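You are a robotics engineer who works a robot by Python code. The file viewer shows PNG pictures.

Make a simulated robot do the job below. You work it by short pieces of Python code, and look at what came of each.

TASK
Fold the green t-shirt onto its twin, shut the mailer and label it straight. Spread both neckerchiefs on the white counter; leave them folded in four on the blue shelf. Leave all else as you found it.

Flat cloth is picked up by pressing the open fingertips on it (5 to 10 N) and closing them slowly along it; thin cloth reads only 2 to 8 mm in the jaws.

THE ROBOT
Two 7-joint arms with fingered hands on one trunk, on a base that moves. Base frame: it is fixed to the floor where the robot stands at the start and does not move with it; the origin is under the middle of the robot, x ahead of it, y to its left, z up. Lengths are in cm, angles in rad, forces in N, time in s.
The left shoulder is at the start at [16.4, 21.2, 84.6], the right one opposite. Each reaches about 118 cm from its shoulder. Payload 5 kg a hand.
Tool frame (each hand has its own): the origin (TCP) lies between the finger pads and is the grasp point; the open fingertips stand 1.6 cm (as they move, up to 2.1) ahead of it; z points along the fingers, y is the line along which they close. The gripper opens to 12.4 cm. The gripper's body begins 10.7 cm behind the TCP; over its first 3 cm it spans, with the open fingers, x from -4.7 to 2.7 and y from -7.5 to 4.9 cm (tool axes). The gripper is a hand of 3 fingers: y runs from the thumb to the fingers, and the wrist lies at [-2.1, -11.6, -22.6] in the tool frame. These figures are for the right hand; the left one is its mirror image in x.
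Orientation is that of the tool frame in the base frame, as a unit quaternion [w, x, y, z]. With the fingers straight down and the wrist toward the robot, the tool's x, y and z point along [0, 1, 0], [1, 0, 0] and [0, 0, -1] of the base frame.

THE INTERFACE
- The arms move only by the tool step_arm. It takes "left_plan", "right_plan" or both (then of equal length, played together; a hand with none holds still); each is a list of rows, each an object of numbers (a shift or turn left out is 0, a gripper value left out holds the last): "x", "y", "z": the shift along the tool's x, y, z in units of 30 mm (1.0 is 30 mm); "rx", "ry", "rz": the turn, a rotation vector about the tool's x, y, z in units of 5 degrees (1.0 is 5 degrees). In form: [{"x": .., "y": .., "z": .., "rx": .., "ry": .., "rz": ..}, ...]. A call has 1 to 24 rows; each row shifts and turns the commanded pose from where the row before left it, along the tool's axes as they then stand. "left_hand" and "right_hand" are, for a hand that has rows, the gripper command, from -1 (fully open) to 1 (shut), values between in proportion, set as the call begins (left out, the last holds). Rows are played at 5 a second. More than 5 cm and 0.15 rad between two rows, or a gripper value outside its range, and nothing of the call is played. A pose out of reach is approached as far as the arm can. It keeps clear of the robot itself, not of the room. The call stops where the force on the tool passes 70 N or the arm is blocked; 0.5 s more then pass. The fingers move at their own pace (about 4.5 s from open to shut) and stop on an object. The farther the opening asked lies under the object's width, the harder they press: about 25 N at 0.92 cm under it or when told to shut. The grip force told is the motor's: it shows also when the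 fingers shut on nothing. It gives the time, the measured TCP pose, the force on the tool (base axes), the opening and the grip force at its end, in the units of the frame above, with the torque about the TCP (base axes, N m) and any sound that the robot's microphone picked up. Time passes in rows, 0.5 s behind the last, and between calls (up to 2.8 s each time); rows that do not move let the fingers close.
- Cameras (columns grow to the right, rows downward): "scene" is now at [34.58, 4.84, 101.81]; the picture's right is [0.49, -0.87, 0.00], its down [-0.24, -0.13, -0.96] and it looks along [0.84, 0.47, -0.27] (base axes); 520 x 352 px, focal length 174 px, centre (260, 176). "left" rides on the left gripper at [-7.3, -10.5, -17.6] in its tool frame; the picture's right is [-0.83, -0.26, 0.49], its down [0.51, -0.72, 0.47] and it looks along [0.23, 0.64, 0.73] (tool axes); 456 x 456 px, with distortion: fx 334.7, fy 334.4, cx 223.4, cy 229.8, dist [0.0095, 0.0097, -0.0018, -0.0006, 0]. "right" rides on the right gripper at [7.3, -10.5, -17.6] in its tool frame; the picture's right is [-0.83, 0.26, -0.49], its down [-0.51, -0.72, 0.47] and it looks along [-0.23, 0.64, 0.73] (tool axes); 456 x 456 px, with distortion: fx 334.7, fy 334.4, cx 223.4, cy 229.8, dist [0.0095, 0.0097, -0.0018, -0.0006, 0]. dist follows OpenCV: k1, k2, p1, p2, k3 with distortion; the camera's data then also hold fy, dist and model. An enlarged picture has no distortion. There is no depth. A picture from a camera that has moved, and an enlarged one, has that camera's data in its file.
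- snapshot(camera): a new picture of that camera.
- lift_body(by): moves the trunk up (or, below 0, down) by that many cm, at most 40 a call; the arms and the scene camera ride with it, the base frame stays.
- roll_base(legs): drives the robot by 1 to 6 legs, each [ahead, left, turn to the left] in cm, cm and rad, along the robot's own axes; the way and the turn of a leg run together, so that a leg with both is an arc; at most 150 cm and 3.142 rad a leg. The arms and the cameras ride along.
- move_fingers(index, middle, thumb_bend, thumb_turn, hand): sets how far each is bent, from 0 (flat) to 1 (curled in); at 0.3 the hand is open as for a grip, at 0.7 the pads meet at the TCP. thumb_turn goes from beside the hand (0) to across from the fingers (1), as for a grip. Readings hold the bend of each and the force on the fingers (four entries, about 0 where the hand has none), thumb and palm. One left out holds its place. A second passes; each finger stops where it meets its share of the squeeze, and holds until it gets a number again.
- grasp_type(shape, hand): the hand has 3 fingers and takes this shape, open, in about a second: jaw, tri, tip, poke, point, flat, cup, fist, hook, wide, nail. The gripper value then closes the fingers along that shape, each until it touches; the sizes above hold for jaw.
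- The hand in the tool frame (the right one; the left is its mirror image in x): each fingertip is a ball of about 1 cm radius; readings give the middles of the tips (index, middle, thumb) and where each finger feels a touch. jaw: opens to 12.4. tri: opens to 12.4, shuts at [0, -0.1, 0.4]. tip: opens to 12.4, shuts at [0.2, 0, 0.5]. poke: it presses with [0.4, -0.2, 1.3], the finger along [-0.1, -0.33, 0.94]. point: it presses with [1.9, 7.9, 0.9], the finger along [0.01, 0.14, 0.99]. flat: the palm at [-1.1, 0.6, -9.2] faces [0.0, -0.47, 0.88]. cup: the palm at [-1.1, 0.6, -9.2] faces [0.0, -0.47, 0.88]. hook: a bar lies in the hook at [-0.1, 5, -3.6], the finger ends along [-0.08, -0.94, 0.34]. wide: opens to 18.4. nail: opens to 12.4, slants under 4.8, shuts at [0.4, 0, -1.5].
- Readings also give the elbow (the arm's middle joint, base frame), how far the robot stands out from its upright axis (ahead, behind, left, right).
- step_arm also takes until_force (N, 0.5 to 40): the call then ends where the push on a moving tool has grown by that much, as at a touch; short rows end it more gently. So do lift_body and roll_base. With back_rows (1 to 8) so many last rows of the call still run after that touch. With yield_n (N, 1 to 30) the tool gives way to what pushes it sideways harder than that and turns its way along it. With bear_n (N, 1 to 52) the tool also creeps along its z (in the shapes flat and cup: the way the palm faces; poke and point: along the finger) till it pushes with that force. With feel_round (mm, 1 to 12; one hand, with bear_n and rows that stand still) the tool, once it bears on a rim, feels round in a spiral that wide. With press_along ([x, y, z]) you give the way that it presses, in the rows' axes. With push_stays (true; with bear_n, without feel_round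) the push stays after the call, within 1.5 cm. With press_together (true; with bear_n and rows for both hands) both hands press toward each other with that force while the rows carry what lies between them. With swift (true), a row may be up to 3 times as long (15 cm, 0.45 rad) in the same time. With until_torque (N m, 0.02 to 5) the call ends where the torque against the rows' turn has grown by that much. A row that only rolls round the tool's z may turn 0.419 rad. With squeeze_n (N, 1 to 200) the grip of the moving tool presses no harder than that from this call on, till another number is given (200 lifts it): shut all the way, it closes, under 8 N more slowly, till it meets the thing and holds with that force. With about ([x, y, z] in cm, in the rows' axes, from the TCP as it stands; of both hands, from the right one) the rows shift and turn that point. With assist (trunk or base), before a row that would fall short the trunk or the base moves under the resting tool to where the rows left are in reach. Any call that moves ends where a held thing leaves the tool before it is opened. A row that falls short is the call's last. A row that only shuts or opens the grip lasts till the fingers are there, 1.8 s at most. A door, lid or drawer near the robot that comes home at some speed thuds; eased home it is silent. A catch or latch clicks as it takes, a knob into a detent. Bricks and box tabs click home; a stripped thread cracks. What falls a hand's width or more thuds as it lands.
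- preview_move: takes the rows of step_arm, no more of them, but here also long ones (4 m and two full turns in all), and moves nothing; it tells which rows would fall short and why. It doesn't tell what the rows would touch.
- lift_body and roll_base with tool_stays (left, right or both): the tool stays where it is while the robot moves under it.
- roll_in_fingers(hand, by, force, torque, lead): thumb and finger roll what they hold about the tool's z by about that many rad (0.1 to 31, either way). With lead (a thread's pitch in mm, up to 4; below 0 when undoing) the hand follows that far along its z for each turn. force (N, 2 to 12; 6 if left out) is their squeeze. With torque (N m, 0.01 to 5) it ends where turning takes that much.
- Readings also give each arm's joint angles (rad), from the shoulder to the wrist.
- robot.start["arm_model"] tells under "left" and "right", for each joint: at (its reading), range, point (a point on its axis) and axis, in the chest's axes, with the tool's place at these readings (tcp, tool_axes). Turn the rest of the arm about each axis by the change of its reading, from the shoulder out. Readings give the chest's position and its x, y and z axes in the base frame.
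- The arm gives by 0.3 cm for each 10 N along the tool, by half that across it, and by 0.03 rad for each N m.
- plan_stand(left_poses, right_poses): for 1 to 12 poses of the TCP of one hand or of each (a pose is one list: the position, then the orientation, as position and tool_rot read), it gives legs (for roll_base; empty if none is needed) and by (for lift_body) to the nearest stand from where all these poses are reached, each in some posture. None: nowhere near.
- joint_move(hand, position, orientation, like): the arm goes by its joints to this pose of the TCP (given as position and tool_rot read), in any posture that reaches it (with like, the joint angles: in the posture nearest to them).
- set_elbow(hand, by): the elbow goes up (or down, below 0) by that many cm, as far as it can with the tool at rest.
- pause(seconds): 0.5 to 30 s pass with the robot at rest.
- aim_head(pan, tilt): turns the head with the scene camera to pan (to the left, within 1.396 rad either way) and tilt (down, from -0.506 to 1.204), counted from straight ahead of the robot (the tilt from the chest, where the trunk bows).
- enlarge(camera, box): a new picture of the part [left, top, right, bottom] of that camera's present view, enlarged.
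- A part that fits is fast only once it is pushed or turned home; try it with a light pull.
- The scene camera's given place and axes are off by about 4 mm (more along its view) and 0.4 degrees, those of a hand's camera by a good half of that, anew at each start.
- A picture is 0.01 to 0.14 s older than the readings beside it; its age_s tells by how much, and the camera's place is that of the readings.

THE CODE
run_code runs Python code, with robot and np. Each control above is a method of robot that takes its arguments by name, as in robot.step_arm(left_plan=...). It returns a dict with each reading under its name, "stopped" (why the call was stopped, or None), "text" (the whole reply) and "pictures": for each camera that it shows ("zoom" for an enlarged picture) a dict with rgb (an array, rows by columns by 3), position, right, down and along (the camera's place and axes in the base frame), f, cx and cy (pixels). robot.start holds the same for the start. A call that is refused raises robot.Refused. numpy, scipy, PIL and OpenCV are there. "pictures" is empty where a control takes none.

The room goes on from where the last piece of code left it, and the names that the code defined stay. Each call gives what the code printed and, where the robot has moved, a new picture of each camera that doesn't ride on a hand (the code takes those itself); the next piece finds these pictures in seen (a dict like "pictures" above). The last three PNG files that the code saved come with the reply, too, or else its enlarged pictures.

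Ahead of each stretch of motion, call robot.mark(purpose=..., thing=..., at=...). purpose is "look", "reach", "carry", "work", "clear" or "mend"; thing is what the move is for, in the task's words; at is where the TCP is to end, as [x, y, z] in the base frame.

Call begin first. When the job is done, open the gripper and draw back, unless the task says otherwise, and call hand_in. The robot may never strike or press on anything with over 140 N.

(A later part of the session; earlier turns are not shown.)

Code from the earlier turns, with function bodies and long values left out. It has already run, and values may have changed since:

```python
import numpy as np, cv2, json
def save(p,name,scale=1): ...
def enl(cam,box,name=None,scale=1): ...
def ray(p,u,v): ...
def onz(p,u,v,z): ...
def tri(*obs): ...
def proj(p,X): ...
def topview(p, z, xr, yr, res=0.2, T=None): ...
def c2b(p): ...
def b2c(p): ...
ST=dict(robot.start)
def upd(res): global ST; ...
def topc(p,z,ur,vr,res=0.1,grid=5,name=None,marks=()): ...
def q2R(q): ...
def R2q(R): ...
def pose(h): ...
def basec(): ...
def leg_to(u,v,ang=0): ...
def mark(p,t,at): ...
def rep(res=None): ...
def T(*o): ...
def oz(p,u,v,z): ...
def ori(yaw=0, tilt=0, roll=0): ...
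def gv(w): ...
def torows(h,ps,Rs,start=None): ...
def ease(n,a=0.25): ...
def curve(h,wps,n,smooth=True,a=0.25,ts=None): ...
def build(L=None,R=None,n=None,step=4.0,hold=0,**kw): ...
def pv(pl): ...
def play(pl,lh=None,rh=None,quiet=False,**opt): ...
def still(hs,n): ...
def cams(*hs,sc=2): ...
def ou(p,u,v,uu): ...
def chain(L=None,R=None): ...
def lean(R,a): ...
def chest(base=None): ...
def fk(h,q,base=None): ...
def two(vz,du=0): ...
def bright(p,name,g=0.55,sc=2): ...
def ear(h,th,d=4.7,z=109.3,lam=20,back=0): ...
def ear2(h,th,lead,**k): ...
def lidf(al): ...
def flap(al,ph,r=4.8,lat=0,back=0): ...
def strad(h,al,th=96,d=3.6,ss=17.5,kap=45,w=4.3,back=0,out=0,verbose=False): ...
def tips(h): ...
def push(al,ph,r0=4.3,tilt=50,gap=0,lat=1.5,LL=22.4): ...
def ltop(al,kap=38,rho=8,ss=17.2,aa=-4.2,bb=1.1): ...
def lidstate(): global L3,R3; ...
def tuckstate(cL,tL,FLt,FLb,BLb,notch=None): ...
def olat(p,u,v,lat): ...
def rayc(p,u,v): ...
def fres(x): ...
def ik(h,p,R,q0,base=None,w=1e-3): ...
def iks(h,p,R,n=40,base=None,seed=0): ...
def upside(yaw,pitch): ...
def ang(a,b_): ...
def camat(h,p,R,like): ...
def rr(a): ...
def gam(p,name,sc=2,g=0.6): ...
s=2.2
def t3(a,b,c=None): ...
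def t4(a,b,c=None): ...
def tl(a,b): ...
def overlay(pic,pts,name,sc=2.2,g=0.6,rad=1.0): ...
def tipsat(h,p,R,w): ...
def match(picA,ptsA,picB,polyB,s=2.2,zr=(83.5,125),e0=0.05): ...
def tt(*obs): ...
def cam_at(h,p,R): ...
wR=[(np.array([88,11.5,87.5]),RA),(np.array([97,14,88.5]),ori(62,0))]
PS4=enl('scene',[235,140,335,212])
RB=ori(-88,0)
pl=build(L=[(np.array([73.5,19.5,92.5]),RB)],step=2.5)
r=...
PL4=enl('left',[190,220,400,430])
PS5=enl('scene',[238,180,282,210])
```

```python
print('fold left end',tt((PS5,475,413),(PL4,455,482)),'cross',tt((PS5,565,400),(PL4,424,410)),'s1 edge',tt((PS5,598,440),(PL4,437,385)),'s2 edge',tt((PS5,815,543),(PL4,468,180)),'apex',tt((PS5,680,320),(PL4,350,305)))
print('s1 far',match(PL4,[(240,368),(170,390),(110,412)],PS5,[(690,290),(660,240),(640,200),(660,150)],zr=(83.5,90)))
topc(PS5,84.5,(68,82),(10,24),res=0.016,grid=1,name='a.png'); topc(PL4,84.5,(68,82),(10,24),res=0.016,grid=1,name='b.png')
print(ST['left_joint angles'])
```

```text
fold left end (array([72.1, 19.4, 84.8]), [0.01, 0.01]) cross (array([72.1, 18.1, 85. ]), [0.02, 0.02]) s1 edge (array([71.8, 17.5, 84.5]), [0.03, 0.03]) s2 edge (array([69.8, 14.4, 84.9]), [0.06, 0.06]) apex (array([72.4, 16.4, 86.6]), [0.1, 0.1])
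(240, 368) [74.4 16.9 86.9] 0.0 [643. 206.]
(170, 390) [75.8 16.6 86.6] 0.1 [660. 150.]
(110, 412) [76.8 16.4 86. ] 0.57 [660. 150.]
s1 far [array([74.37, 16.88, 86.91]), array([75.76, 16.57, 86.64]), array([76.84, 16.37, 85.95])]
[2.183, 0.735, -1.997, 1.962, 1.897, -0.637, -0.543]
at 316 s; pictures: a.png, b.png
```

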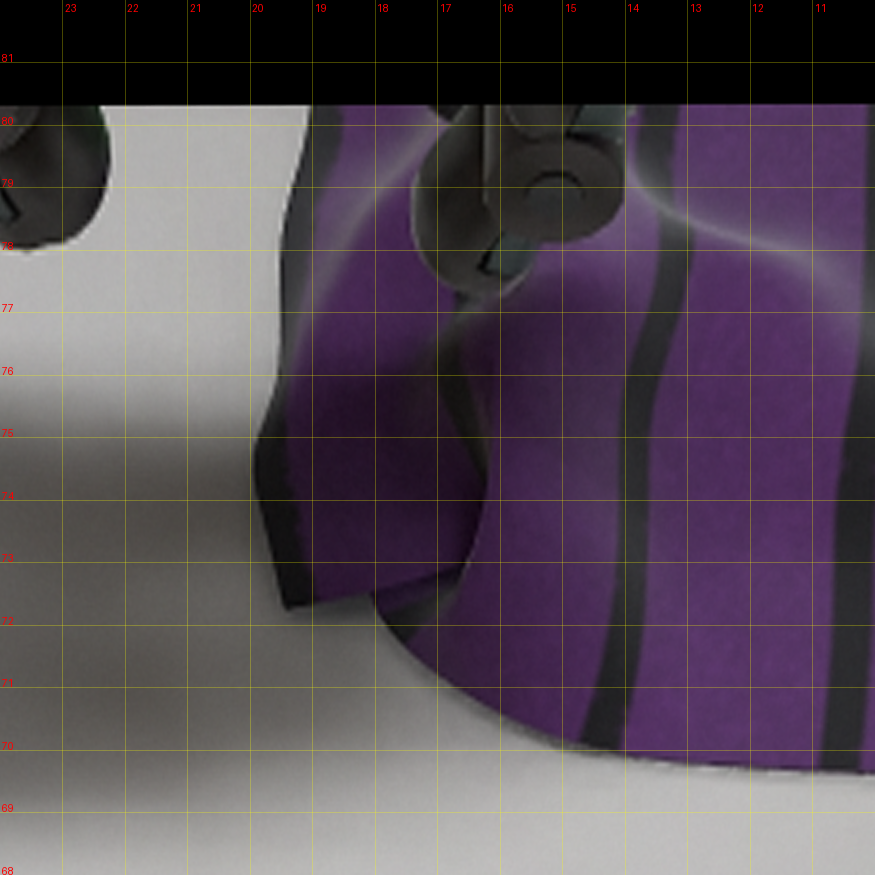

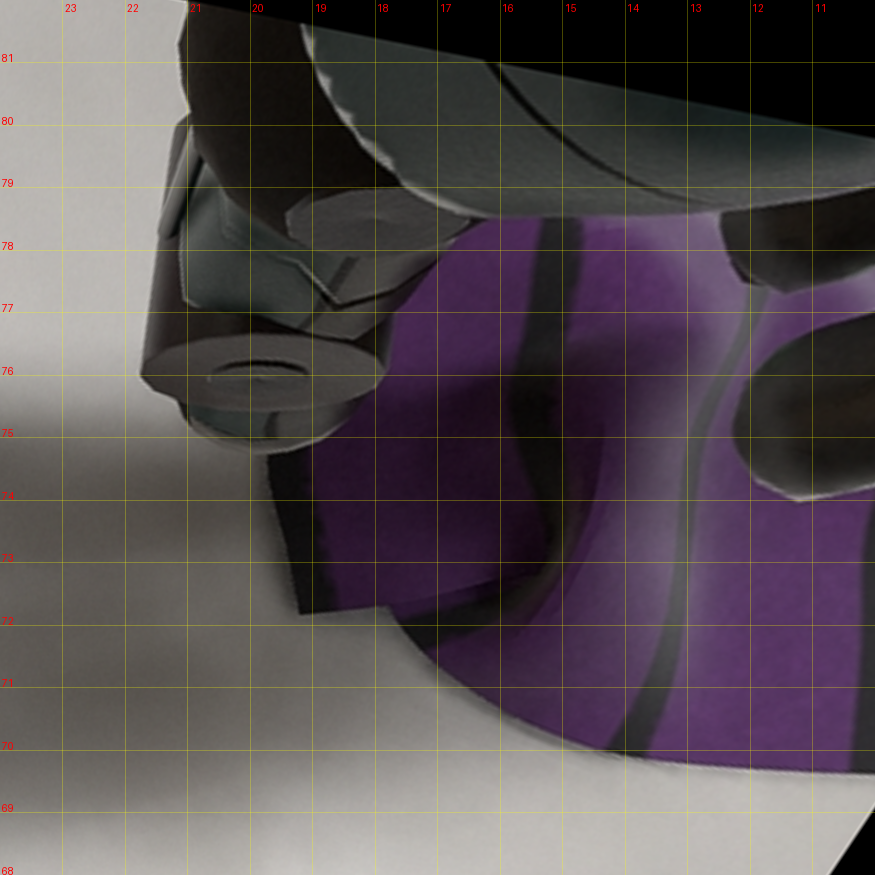

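```python
RB=ori(10,0); pB=np.array([74.5,16.9,85.6]); print(tipsat('left',pB,RB,4.2))
pl=build(L=[(np.array([74.3,17.6,90]),ori(-10,0)),(pB+np.array([0,0,1.2]),RB)],step=3,ts=[0.72,1.0]); r=pv(pl)
print(cam_at('left',pB,RB))
if 'every row is in reach' in r['text']:
    mark('work','purple neckerchief (smooth the corner)',pB)
    r=play(pl,quiet=True)
    r=play(still(['left'],6),bear_n=6)
PL4=enl('left',[150,190,360,400]); gam(PL4,'a.png',2.2)
```

```text
[[77.7  16.6  85.1 ]
 [77.28 18.96 85.1 ]
 [71.35 16.34 85.2 ]]
preview 17 rows: every row is in reach
left fingertips at the last pose, as now bent (base frame): [[63.7, 47.4, 86.3], [62.3, 49.5, 86.3], [58.0, 44.6, 86.5]]
(array([ 65.43,   7.89, 103.2 ]), array([ 62.71,  16.95, 108.2 ]))
  > left joints allow a turn about the tool's z of: [1.396, -1.222]
left p [74.45 16.88 85.61] y [ 0.99  0.17 -0.01] z [-0. -0. -1.] F [0.37 1.04 3.9 ] w 4.3 g 0.1 ff [0.5, 0.0, 0.1, 0.0, 1.8, 0.0]
right p [96.89 14.09 88.11] y [0.46 0.89 0.01] z [-0.    0.01 -1.  ] F [ 0.23 -0.22 -0.3 ] w 0.0 g 24.9 ff [0.1, 0.1, 0.0, 0.1, 0.0, 0.0]
t 321.7 base [12.72 17.88  0.  ]
at 322 s; pictures: scene, a.png
```

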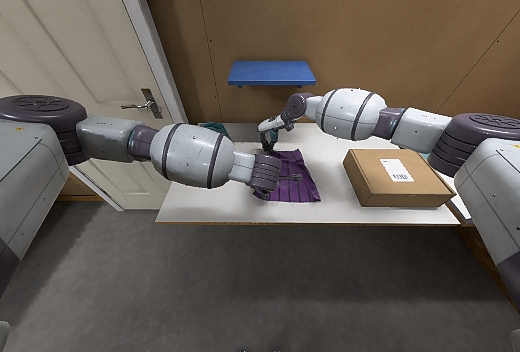

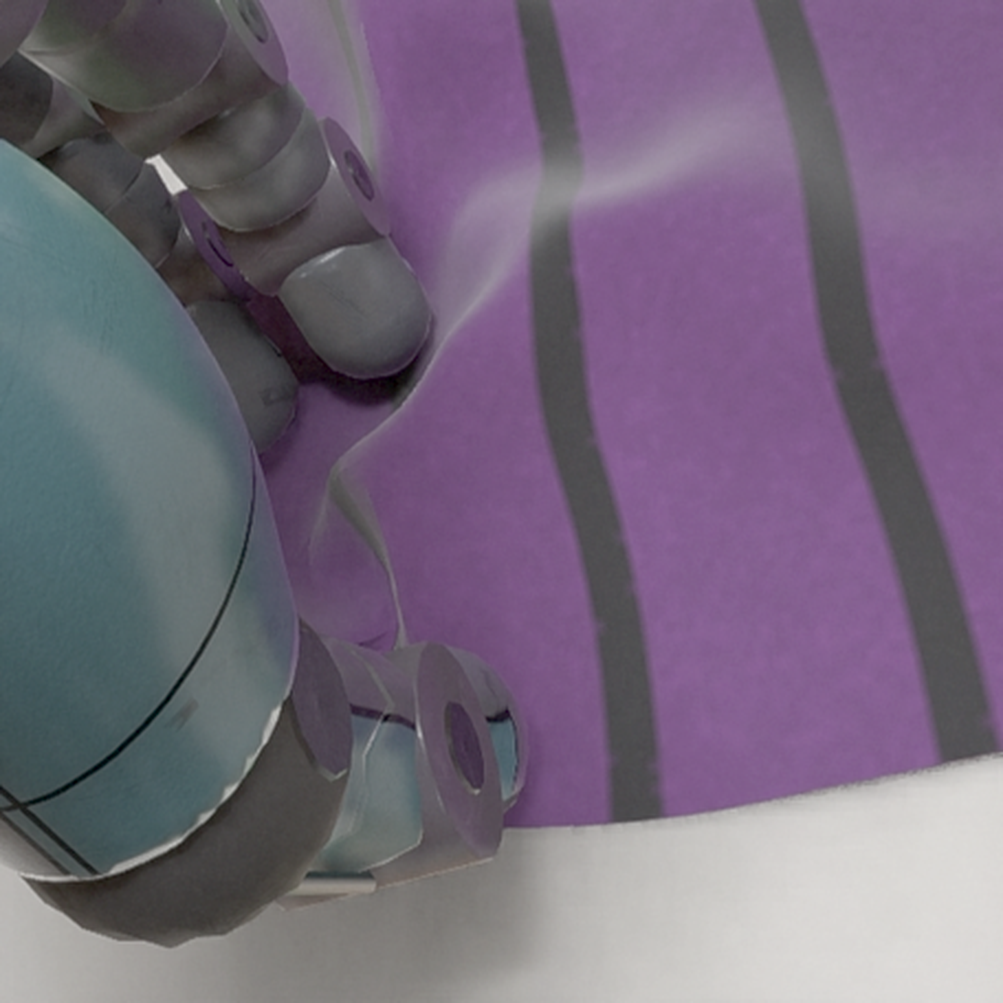

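```python
r=play(still(['left'],8),lh=gv(8.2),bear_n=6)
PL4=enl('left',[150,190,380,420]); gam(PL4,'a.png',2.2)
PS5=enl('scene',[238,180,282,210]); gam(PS5,'c.png',2.2)
```

```text
> left joints allow a turn about the tool's z of: [1.396, -1.222]
left p [74.58 16.82 85.61] y [ 0.99  0.17 -0.  ] z [-0. -0. -1.] F [1.04 1.06 6.1 ] w 6.18 g 0.3 ff [1.2, 0.1, 0.0, 0.0, 3.4, 0.0]
right p [96.89 14.08 88.09] y [0.47 0.89 0.01] z [-0.    0.01 -1.  ] F [ 0.1  -0.27 -0.4 ] w 0.0 g 25.5 ff [0.1, 0.0, 0.0, 0.0, 0.0, 0.1]
t 324.8 base [12.72 17.88  0.  ]
at 325 s; pictures: scene, a.png, c.png
```

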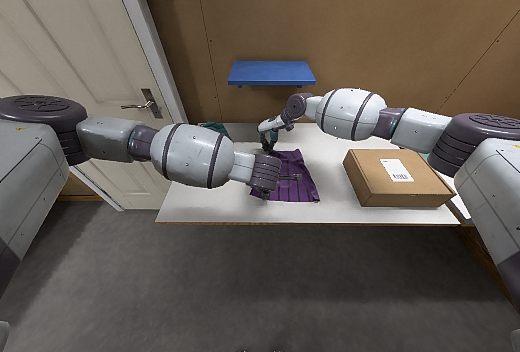

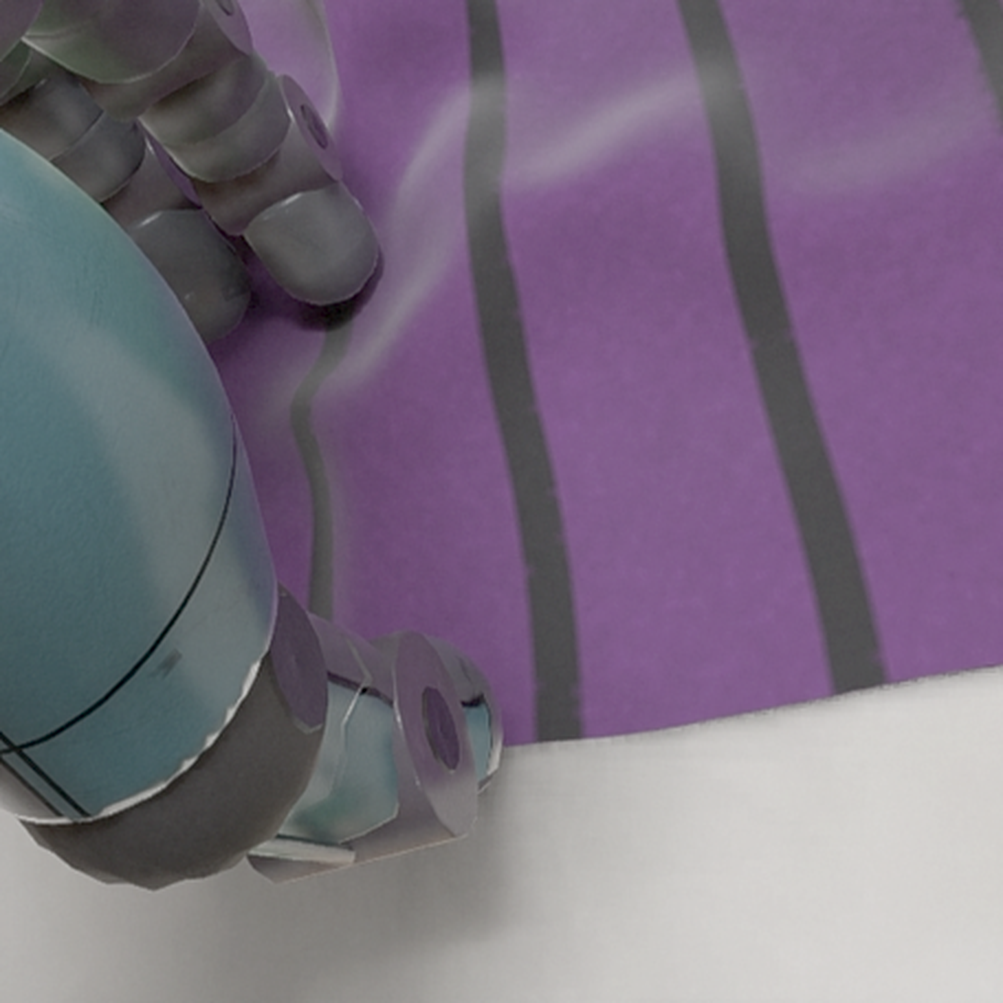

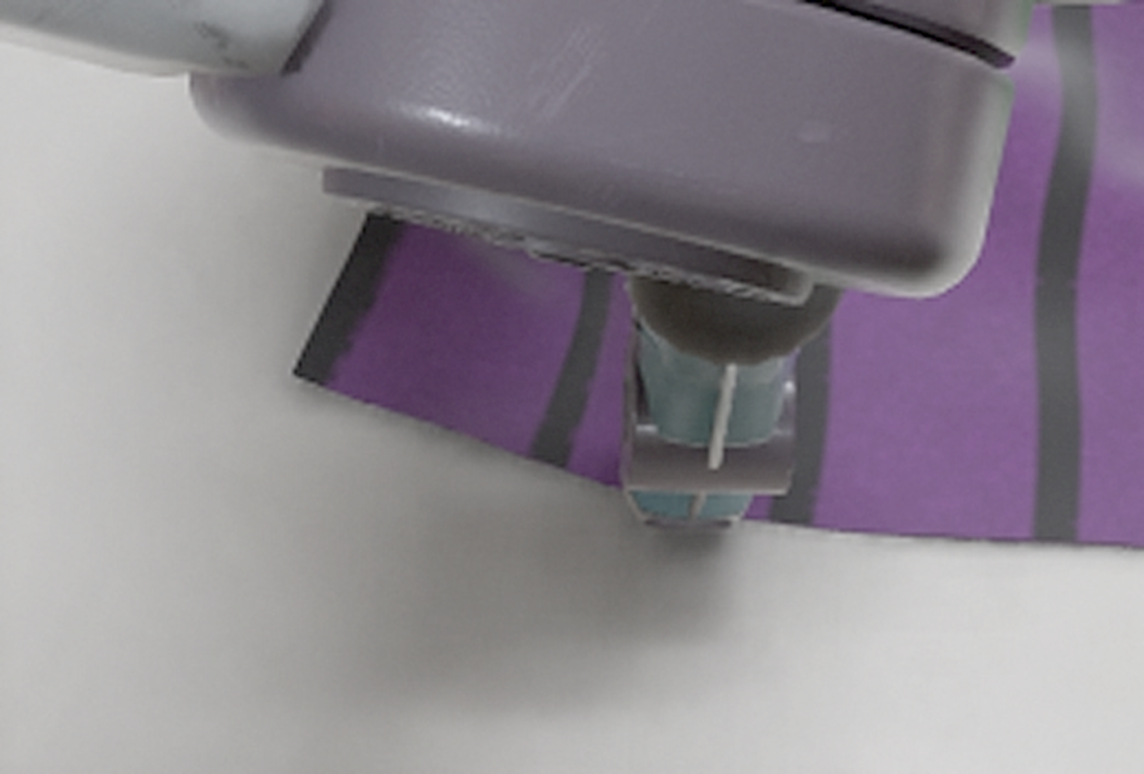

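```python
Bc=oz(PS5,296/s,374/s,84.3); e1=oz(PS5,548/s,462/s,84.3)-Bc; e2=oz(PS5,372/s,215/s,84.3)-Bc; e1/=np.linalg.norm(e1); e2/=np.linalg.norm(e2); print(Bc,e1,e2)
yaw=np.degrees(np.arctan2(e1[1],e1[0]))+6; RB=ori(yaw,0); pB=Bc+3.9*e1+1.9*e2; pB[2]=85.6; print(yaw,pB,tipsat('left',pB,RB,4.2))
pL,RL=pose('left')
pl=build(L=[(pL+np.array([0,0,2.8]),RL),(pB+np.array([0,0,4.2]),ori(-45,0)),(pB+np.array([0,0,3]),RB)],step=3); r=pv(pl)
if 'every row is in reach' in r['text']:
    mark('reach','purple neckerchief (near-left corner)',pB)
    r=play({'left':pl['left'][:5]},quiet=True)
    r=play({'left':pl['left'][5:]},lh=gv(4.2))
PL4=enl('left',[150,190,380,420]); overlay(PL4,tipsat('left',pB,RB,4.2)-[0,0,0.8],'a.png')
```

```text
[73.15 22.09 84.3 ] [-0.38 -0.92  0.  ] [ 0.94 -0.33  0.  ]
-106.56631861759361 [73.45 17.86 85.6 ] [[71.75 15.13 85.1 ]
 [74.05 14.45 85.1 ]
 [74.36 20.93 85.2 ]]
preview 19 rows: every row is in reach
left fingertips at the last pose, as now bent (base frame): [[58.9, 42.8, 87.9], [61.3, 42.6, 88.0], [58.6, 50.6, 88.1]]
  > left joints allow a turn about the tool's z of: [1.571, -0.524]
left p [73.31 17.92 88.41] y [-0.28 -0.96  0.  ] z [ 0. -0. -1.] F [-1.3  -2.59  0.  ] w 4.26 g 0.2 ff [0.0, 0.0, 0.0, 0.0, 0.1, 0.1]
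right p [96.93 14.07 88.07] y [0.46 0.89 0.01] z [-0.    0.01 -1.  ] F [ 0.1  -0.27 -0.6 ] w 0.0 g 24.7 ff [0.0, 0.0, 0.0, 0.0, 0.1, 0.0]
t 329.6 base [12.72 17.88  0.  ]
at 330 s; pictures: scene, a.png
```

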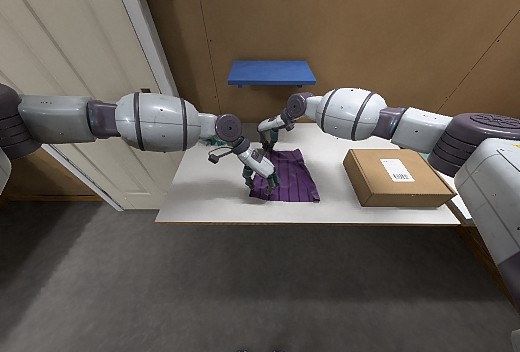

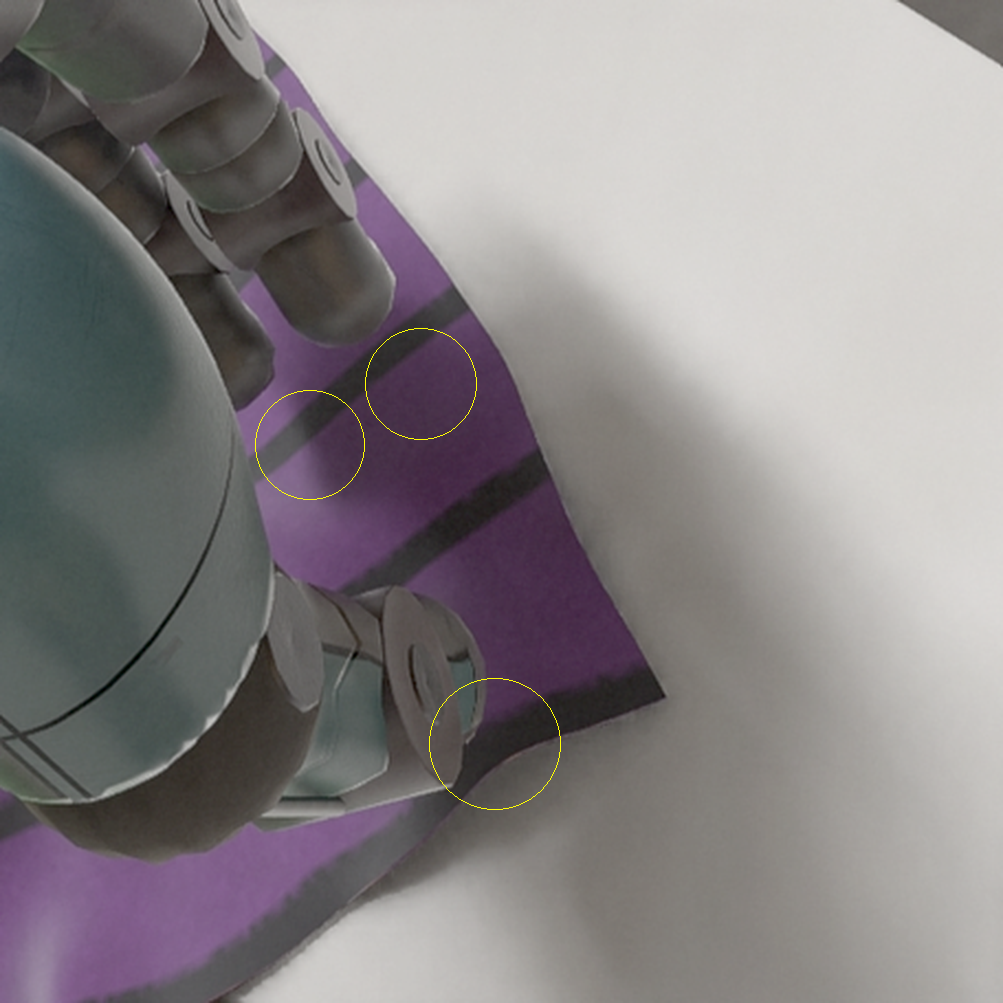

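```python
pB=np.array([72.9,17.6,86.4])
r=play(build(L=[(pB,RB)],step=1.2,hold=4),bear_n=7,quiet=True)
r=play(still(['left'],10),lh=1,bear_n=7)
PL4=enl('left',[150,190,380,420]); gam(PL4,'a.png',2.2)
wL=[(np.array([72.3,16,91]),ori(-100,0)),(np.array([68.5,2,104]),ori(-90,0)),(np.array([67,-13,114]),ori(-90,0))]
wR=[(np.array([96.5,13,92]),ori(70,0)),(np.array([93.3,1,104]),ori(85,0)),(np.array([92,-13,114]),ori(90,0))]
chain(L=wL,R=wR)
pl=build(L=wL,R=wR,step=3.2,ts=[0.17,0.58,1]); r=pv(pl)
for w in wR: print(cam_at('right',*w))
```

```text
> left joints allow a turn about the tool's z of: [1.396, -0.349]
left p [72.93 17.59 85.89] y [-0.29 -0.96 -0.01] z [ 0.    0.01 -1.  ] F [-1.32 -1.92  6.6 ] w 0.0 g 24.6 ff [0.0, 0.1, 0.0, 0.0, 0.8, 0.0]
right p [96.87 14.08 88.1 ] y [0.47 0.89 0.01] z [-0.    0.01 -1.  ] F [ 0.01 -0.22 -0.5 ] w 0.0 g 24.2 ff [0.0, 0.0, 0.0, 0.1, 0.1, 0.0]
t 335.2 base [12.72 17.88  0.  ]
every row is in reach
left fingertips at the last pose, as now bent (base frame): [[65.9, 15.5, 113.1], [68.0, 16.8, 113.3], [66.0, 17.3, 113.3]]
right fingertips at the last pose, as now bent (base frame): [[88.0, 26.6, 113.5], [90.6, 27.3, 113.6], [89.6, 25.5, 113.5]]
preview 21 rows: every row is in reach
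left fingertips at the last pose, as now bent (base frame): [[65.9, 15.5, 113.1], [67.9, 16.8, 113.3], [65.9, 17.3, 113.3]]
right fingertips at the last pose, as now bent (base frame): [[88.0, 26.5, 113.5], [90.6, 27.3, 113.6], [89.6, 25.5, 113.5]]
(array([ 86.05,   5.63, 109.6 ]), array([ 94.51,   1.38, 114.6 ]))
(array([ 85.11,  -8.82, 121.6 ]), array([ 94.38, -10.74, 126.6 ]))
(array([ 84.7, -23.5, 131.6]), array([ 94.1, -24.6, 136.6]))
at 335 s; pictures: scene, a.png
```

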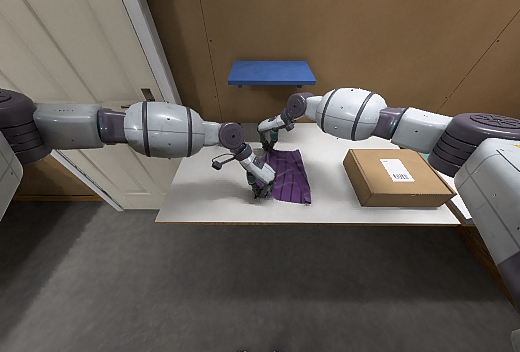

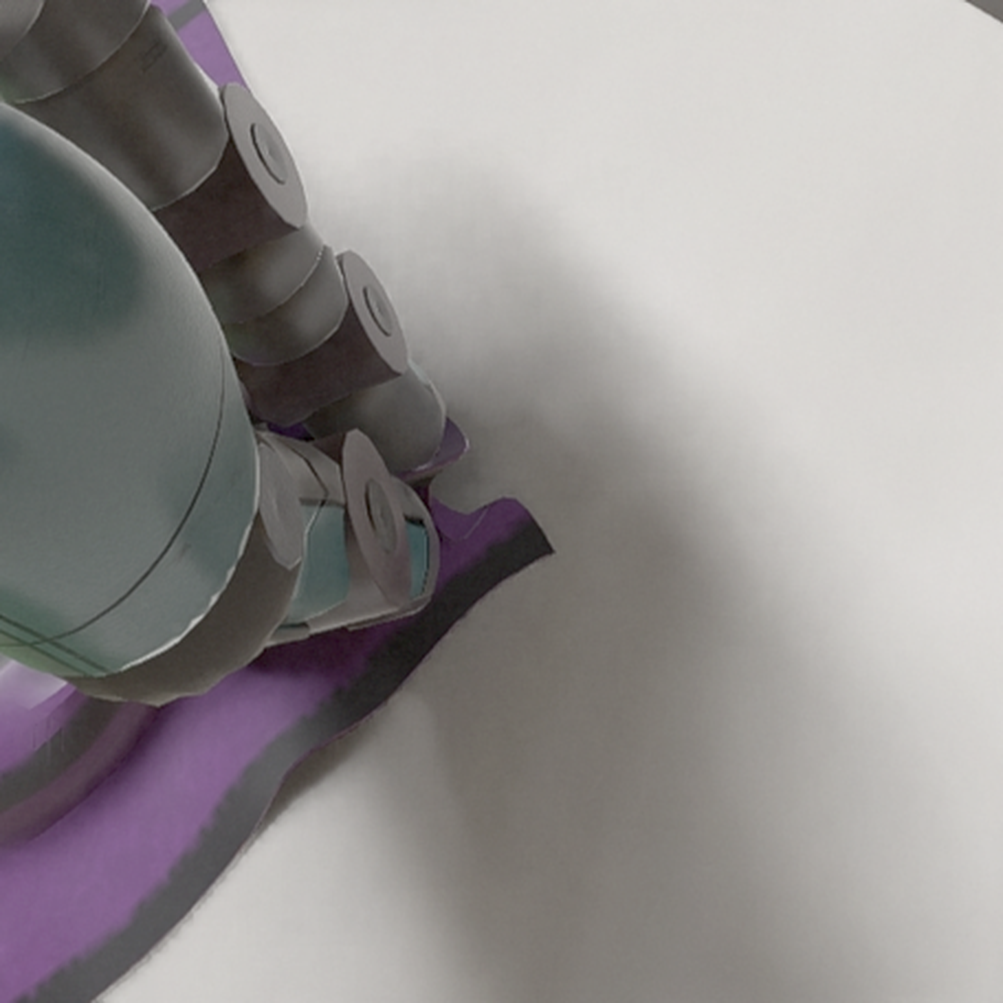

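```python
mark('work','purple neckerchief (spread it)',[80,-13,114])
r=play(pl)
L4,R4=cams('left','right')
PS4=enl('scene',[270,80,400,200]); gam(PS4,'a.png',2.2)
```

```text
> left joints allow a turn about the tool's z of: [1.92, -1.571]
  > right joints allow a turn about the tool's z of: [4.189, -1.745]
left p [ 67.2  -12.97 113.69] y [ 0. -1.  0.] z [-0.01 -0.01 -1.  ] F [-1.05 -2.05 -0.5 ] w 0.0 g 24.8 ff [0.0, 0.0, 0.1, 0.1, 0.0, 0.0]
right p [ 92.04 -13.07 114.05] y [0.01 1.   0.  ] z [-0.  0. -1.] F [ 0.   0.  -0.4] w 0.0 g 24.5 ff [0.0, 0.0, 0.0, 0.0, 0.1, 0.1]
t 339.8 base [12.72 17.88  0.  ]
at 341 s; pictures: scene, left.png, right.png, a.png
```

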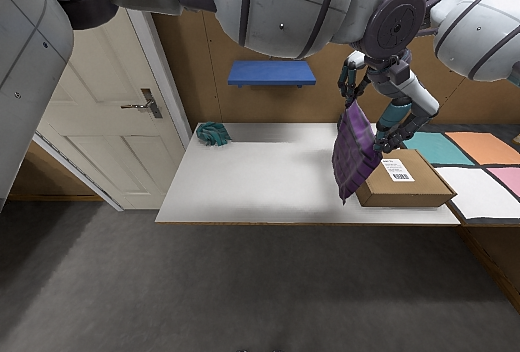

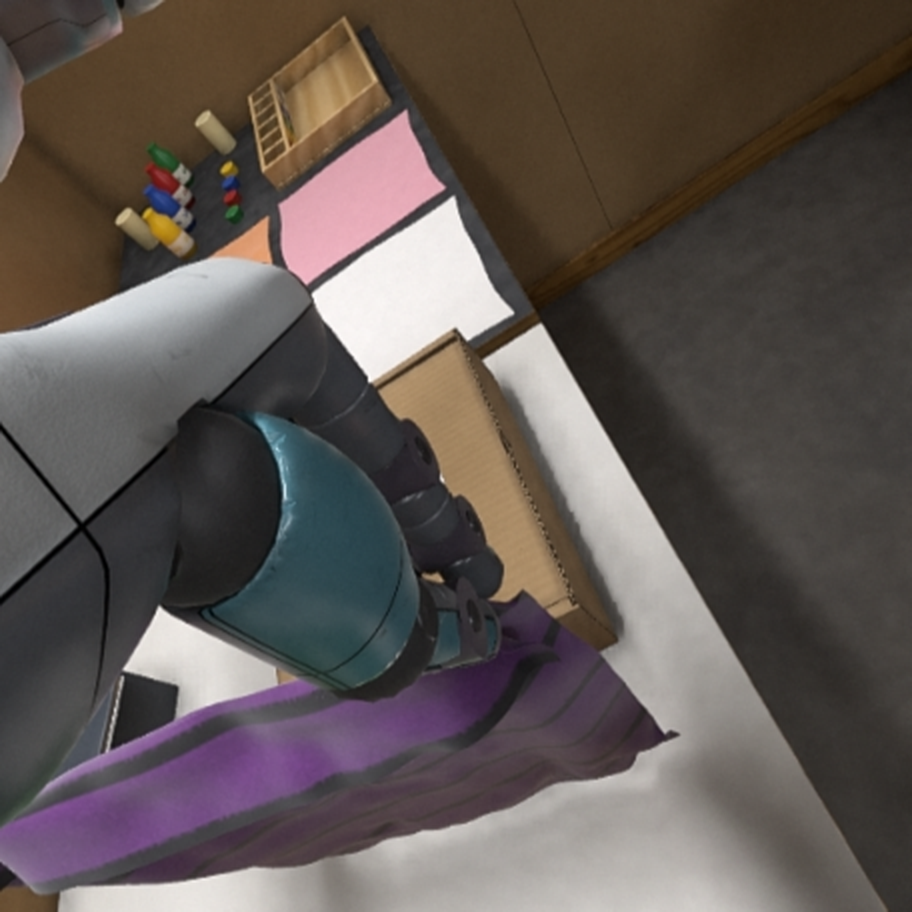

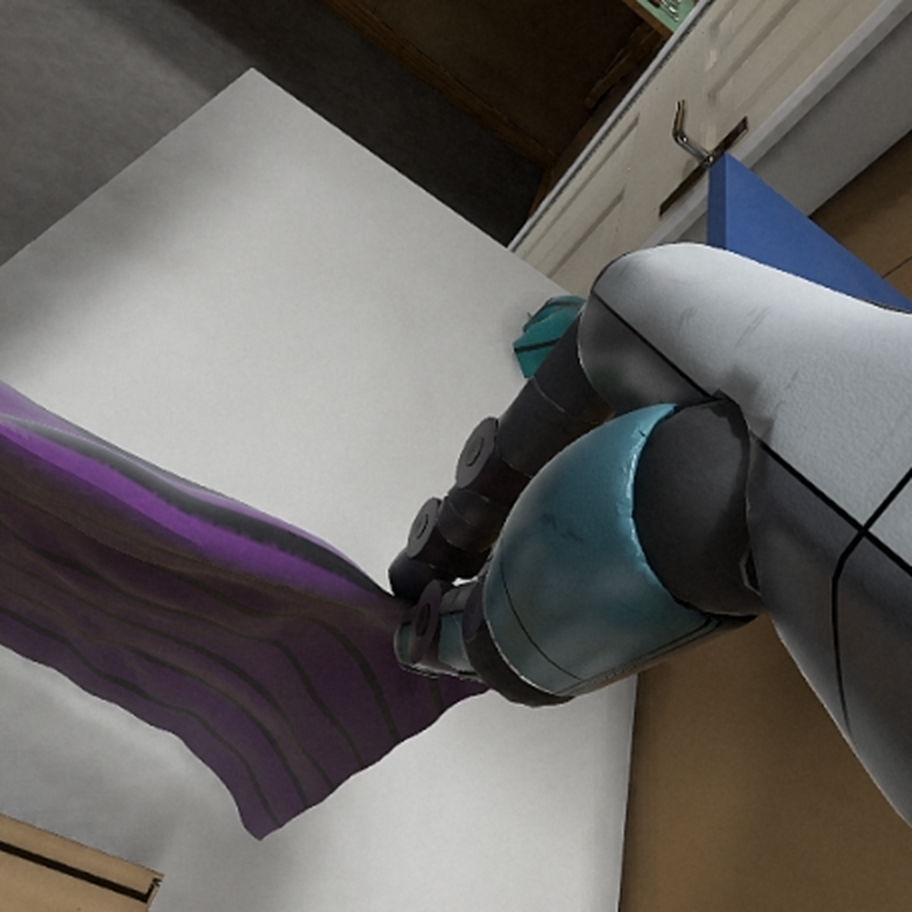

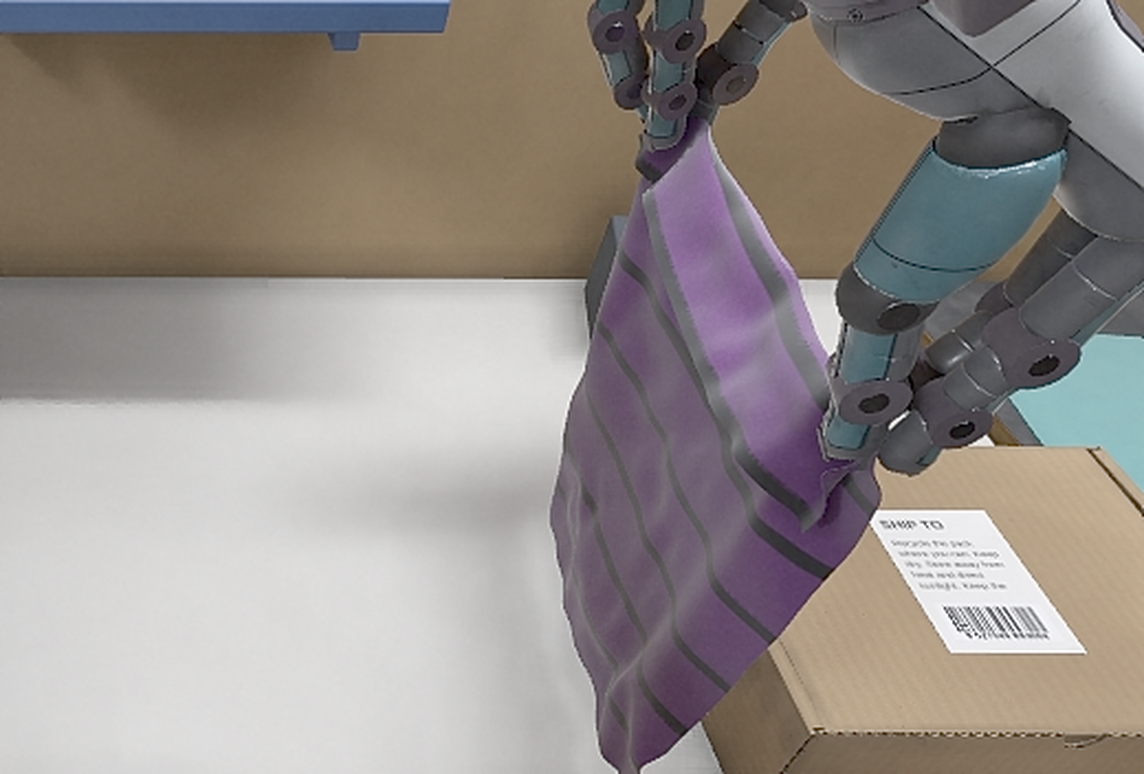

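```python
path=[(-11.8,110.8,0),(0,99.5,8),(11.5,90.8,18),(14.3,89.6,20),(12.4,86.6,6)]
wL=[(np.array([67,v,z+0.2]),ori(-90,-t)) for v,z,t in path]
wR=[(np.array([92,v,z]),ori(90,t)) for v,z,t in path]
pl=build(L=wL,R=wR,step=2.3,ts=[0.1,0.42,0.72,0.84,1]); r=pv(pl)
print([cam_at('right',*w) for w in wR[-3:]])
if 'every row is in reach' in r['text']:
    mark('work','purple neckerchief (spread it)',[80,12.4,86.6])
    r=play(pl)
L4,R4=cams('left','right')
PS4=enl('scene',[235,140,355,220]); gam(PS4,'a.png',2.2)
```

```text
preview 32 rows: every row is in reach
left fingertips at the last pose, as now bent (base frame): [[55.1, 38.6, 86.3], [57.1, 39.9, 86.5], [55.2, 40.4, 86.7]]
right fingertips at the last pose, as now bent (base frame): [[77.3, 49.6, 86.0], [79.8, 50.3, 86.1], [79.0, 48.6, 85.8]]
[(array([ 84.7 ,  -3.92, 104.29]), array([ 94.1 ,  -6.52, 108.71])), (array([ 84.7 ,  -1.59, 102.55]), array([ 94.1 ,  -4.33, 106.87])), (array([ 84.7 ,   0.12, 103.01]), array([ 94.1 ,  -1.5 , 107.86]))]
  > left joints allow a turn about the tool's z of: [3.142, 0.0]
  > right joints allow a turn about the tool's z of: [3.665, -2.094]
left p [67.06 12.53 86.91] y [-0.   -0.99 -0.11] z [ 0.    0.11 -0.99] F [-0.85 -2.8  -0.2 ] w 0.0 g 25.0 ff [0.0, 0.0, 0.0, 0.0, 0.0, 0.0]
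right p [91.87 12.4  86.43] y [-0.01  0.99  0.1 ] z [-0.    0.1  -0.99] F [ 0.05 -0.13 -0.3 ] w 0.0 g 25.4 ff [0.1, 0.0, 0.0, 0.0, 0.0, 0.0]
t 348.5 base [12.72 17.88  0.  ]
at 348 s; pictures: scene, left.png, right.png, a.png
```

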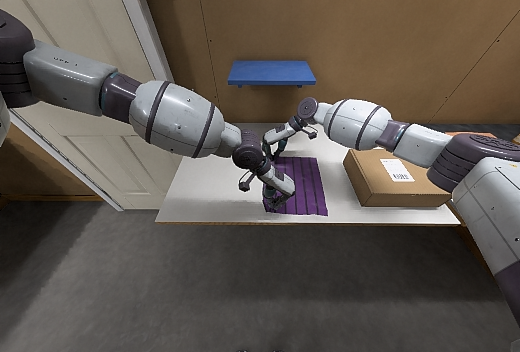

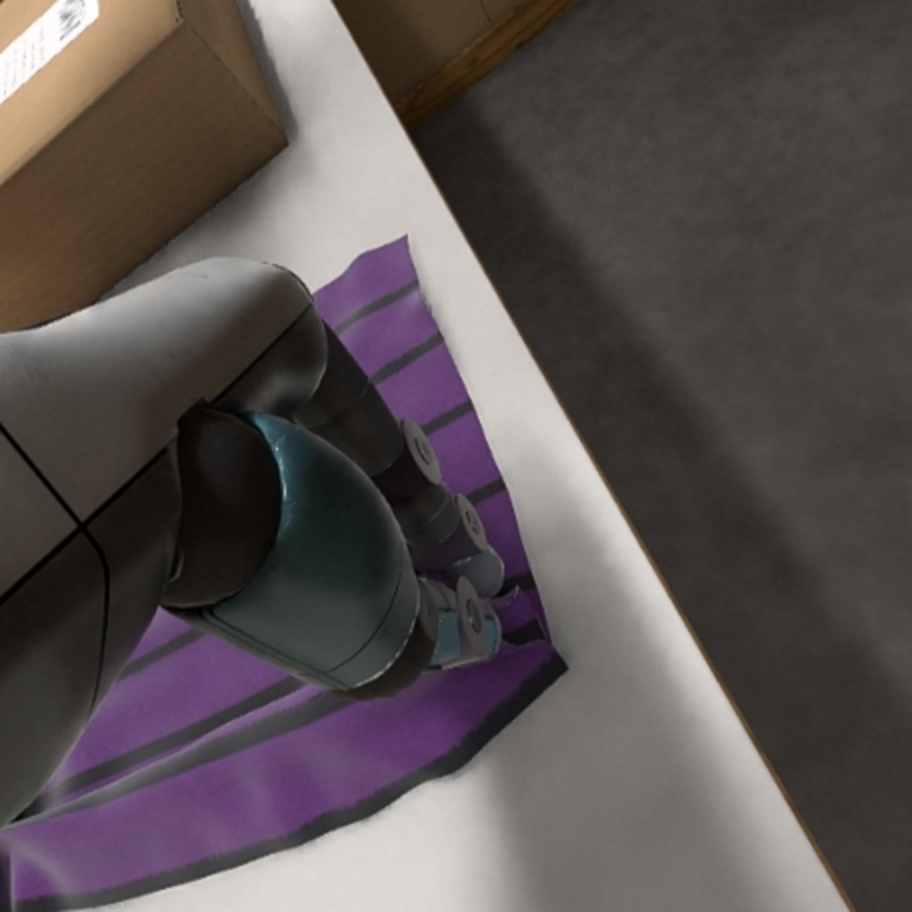

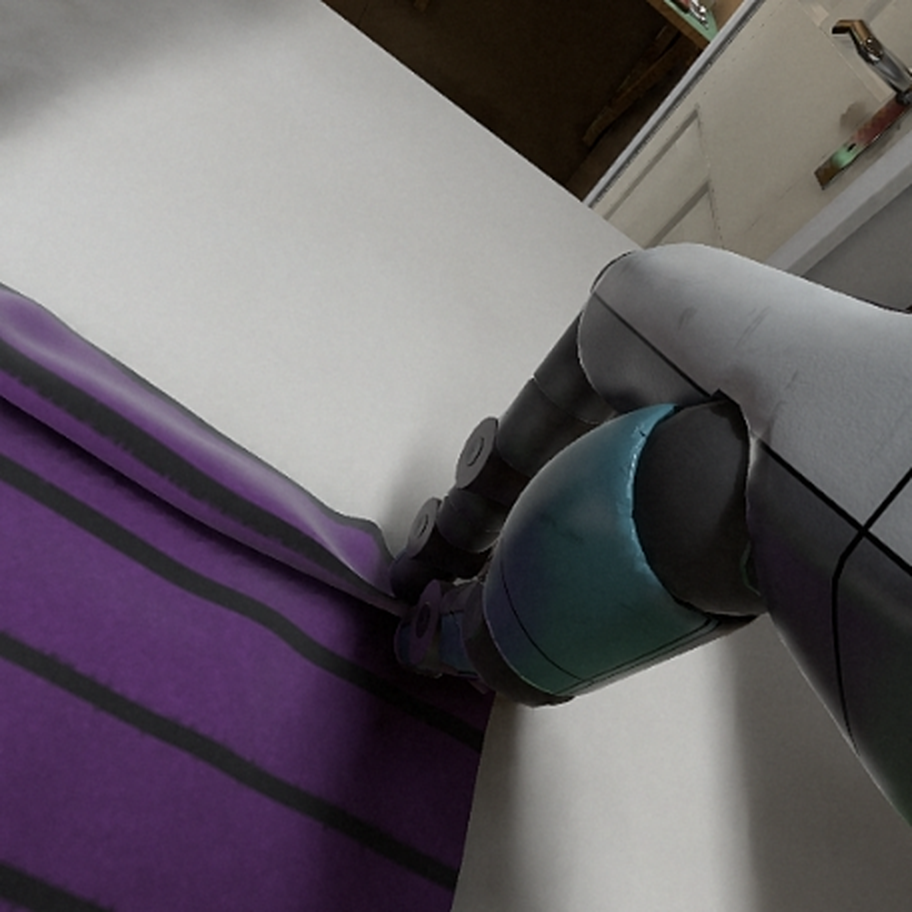

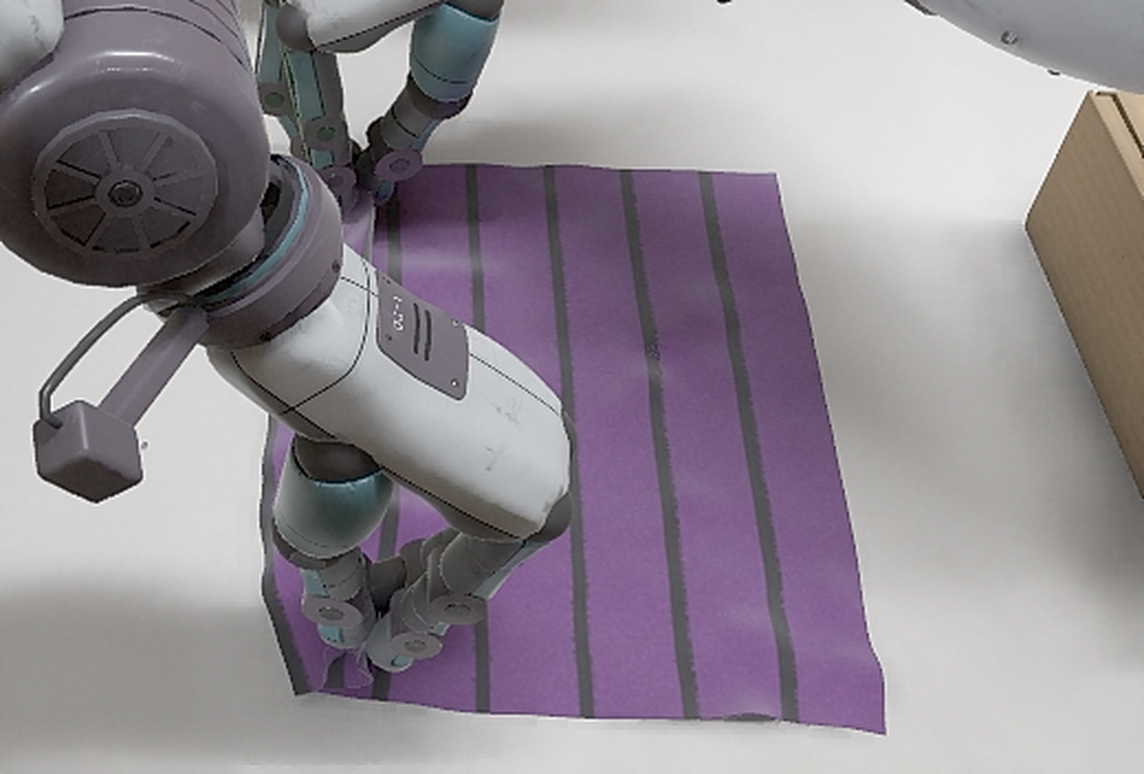

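```python
pL,RL=pose('left'); pR,RR=pose('right')
mark('work','purple neckerchief (smooth it)',[80,15.4,85.6])
pl=build(L=[(np.array([67,12.5,86.1]),ori(-90,0))],R=[(np.array([91.9,12.4,85.9]),ori(90,0))],n=2,hold=3)
r=play(pl,bear_n=5,quiet=True)
pL,RL=pose('left'); pR,RR=pose('right')
pl=build(L=[(pL+np.array([-0.2,3.0,0]),RL)],R=[(pR+np.array([0.2,3.0,0]),RR)],n=9,a=0.05,hold=1)
r=play(pl,lh=gv(5.0),rh=gv(5.0),bear_n=5)
L4,R4=cams('left','right')
```

```text
> left joints allow a turn about the tool's z of: [3.142, 0.0]
  > right joints allow a turn about the tool's z of: [3.665, -2.094]
left p [66.67 15.44 85.84] y [-0.   -1.    0.01] z [ 0.   -0.01 -1.  ] F [-0.96 -3.3   4.6 ] w 3.93 g 0.7 ff [0.0, 0.0, 0.1, 0.0, 0.0, 0.0]
right p [92.11 15.32 85.34] y [ 0.  1. -0.] z [ 0. -0. -1.] F [ 0.03 -0.89  5.6 ] w 4.17 g 0.9 ff [0.9, 0.1, 0.0, 0.0, 4.2, 0.0]
t 352.2 base [12.72 17.88  0.  ]
at 352 s; pictures: scene, left.png, right.png
```

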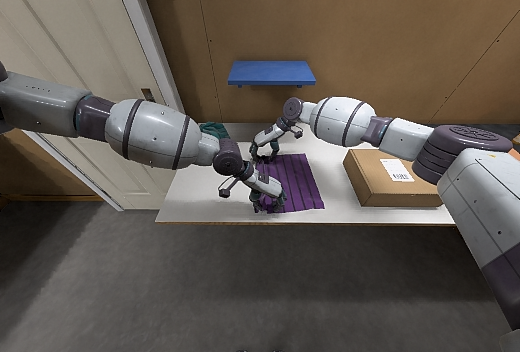

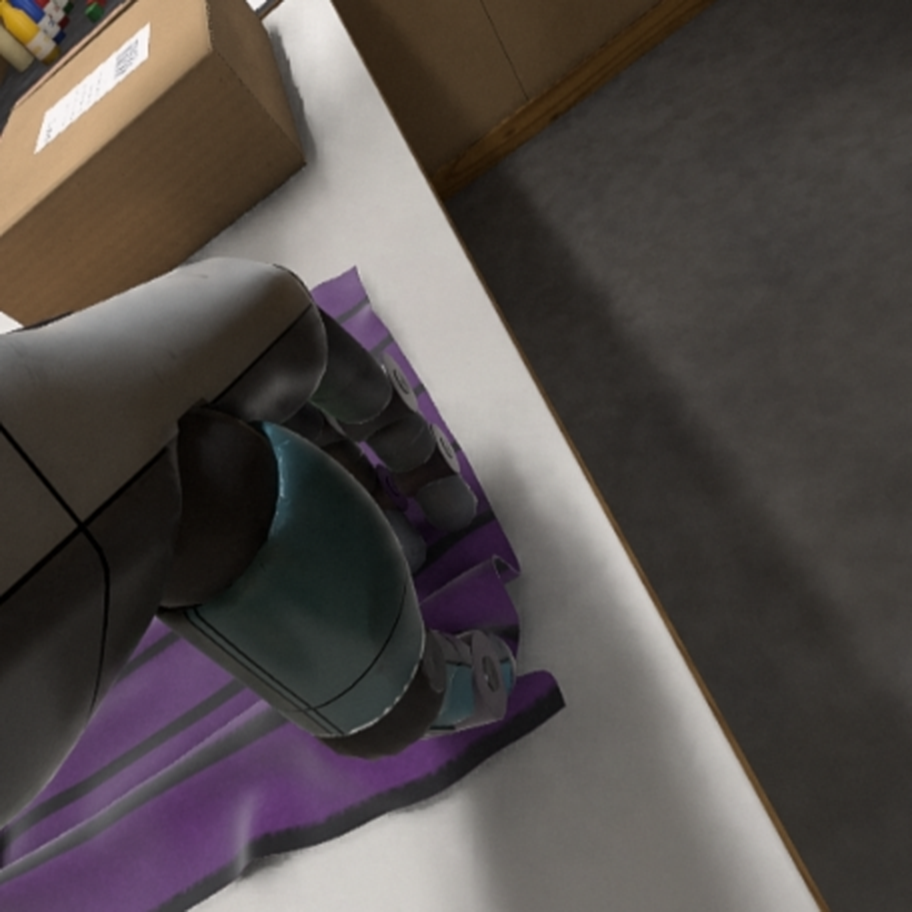

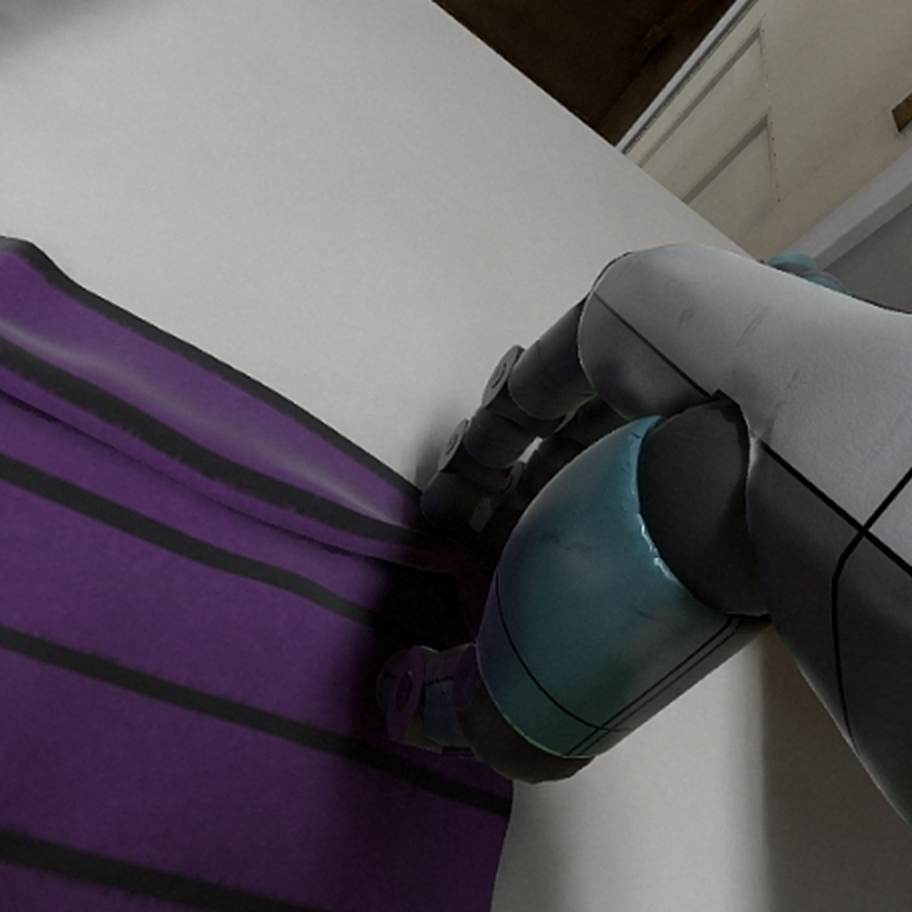

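```python
pL,RL=pose('left'); pR,RR=pose('right')
pl=build(L=[(pL+np.array([0,1.2,0]),RL)],R=[(pR+np.array([0,1.2,0]),RR)],n=6,a=0.05,hold=2)
r=play(pl,lh=gv(8.5),rh=gv(8.5),bear_n=4)
L4,R4=cams('left','right')
PS4=enl('scene',[235,140,355,220]); gam(PS4,'a.png',2.2)
```

```text
> left joints allow a turn about the tool's z of: [3.142, 0.0]
  > right joints allow a turn about the tool's z of: [3.665, -2.094]
left p [66.64 16.65 85.83] y [-0.   -1.    0.01] z [ 0.   -0.01 -1.  ] F [-0.79 -3.16  3.8 ] w 7.71 g 0.8 ff [0.8, 0.0, 0.1, 0.0, 0.0, 0.0]
right p [92.11 16.65 85.37] y [0. 1. 0.] z [ 0.01  0.   -1.  ] F [-0.33  0.48  3.4 ] w 6.96 g 1.4 ff [0.1, 0.0, 0.1, 0.0, 0.2, 0.0]
t 354.3 base [12.72 17.88  0.  ]
at 354 s; pictures: scene, left.png, right.png, a.png
```

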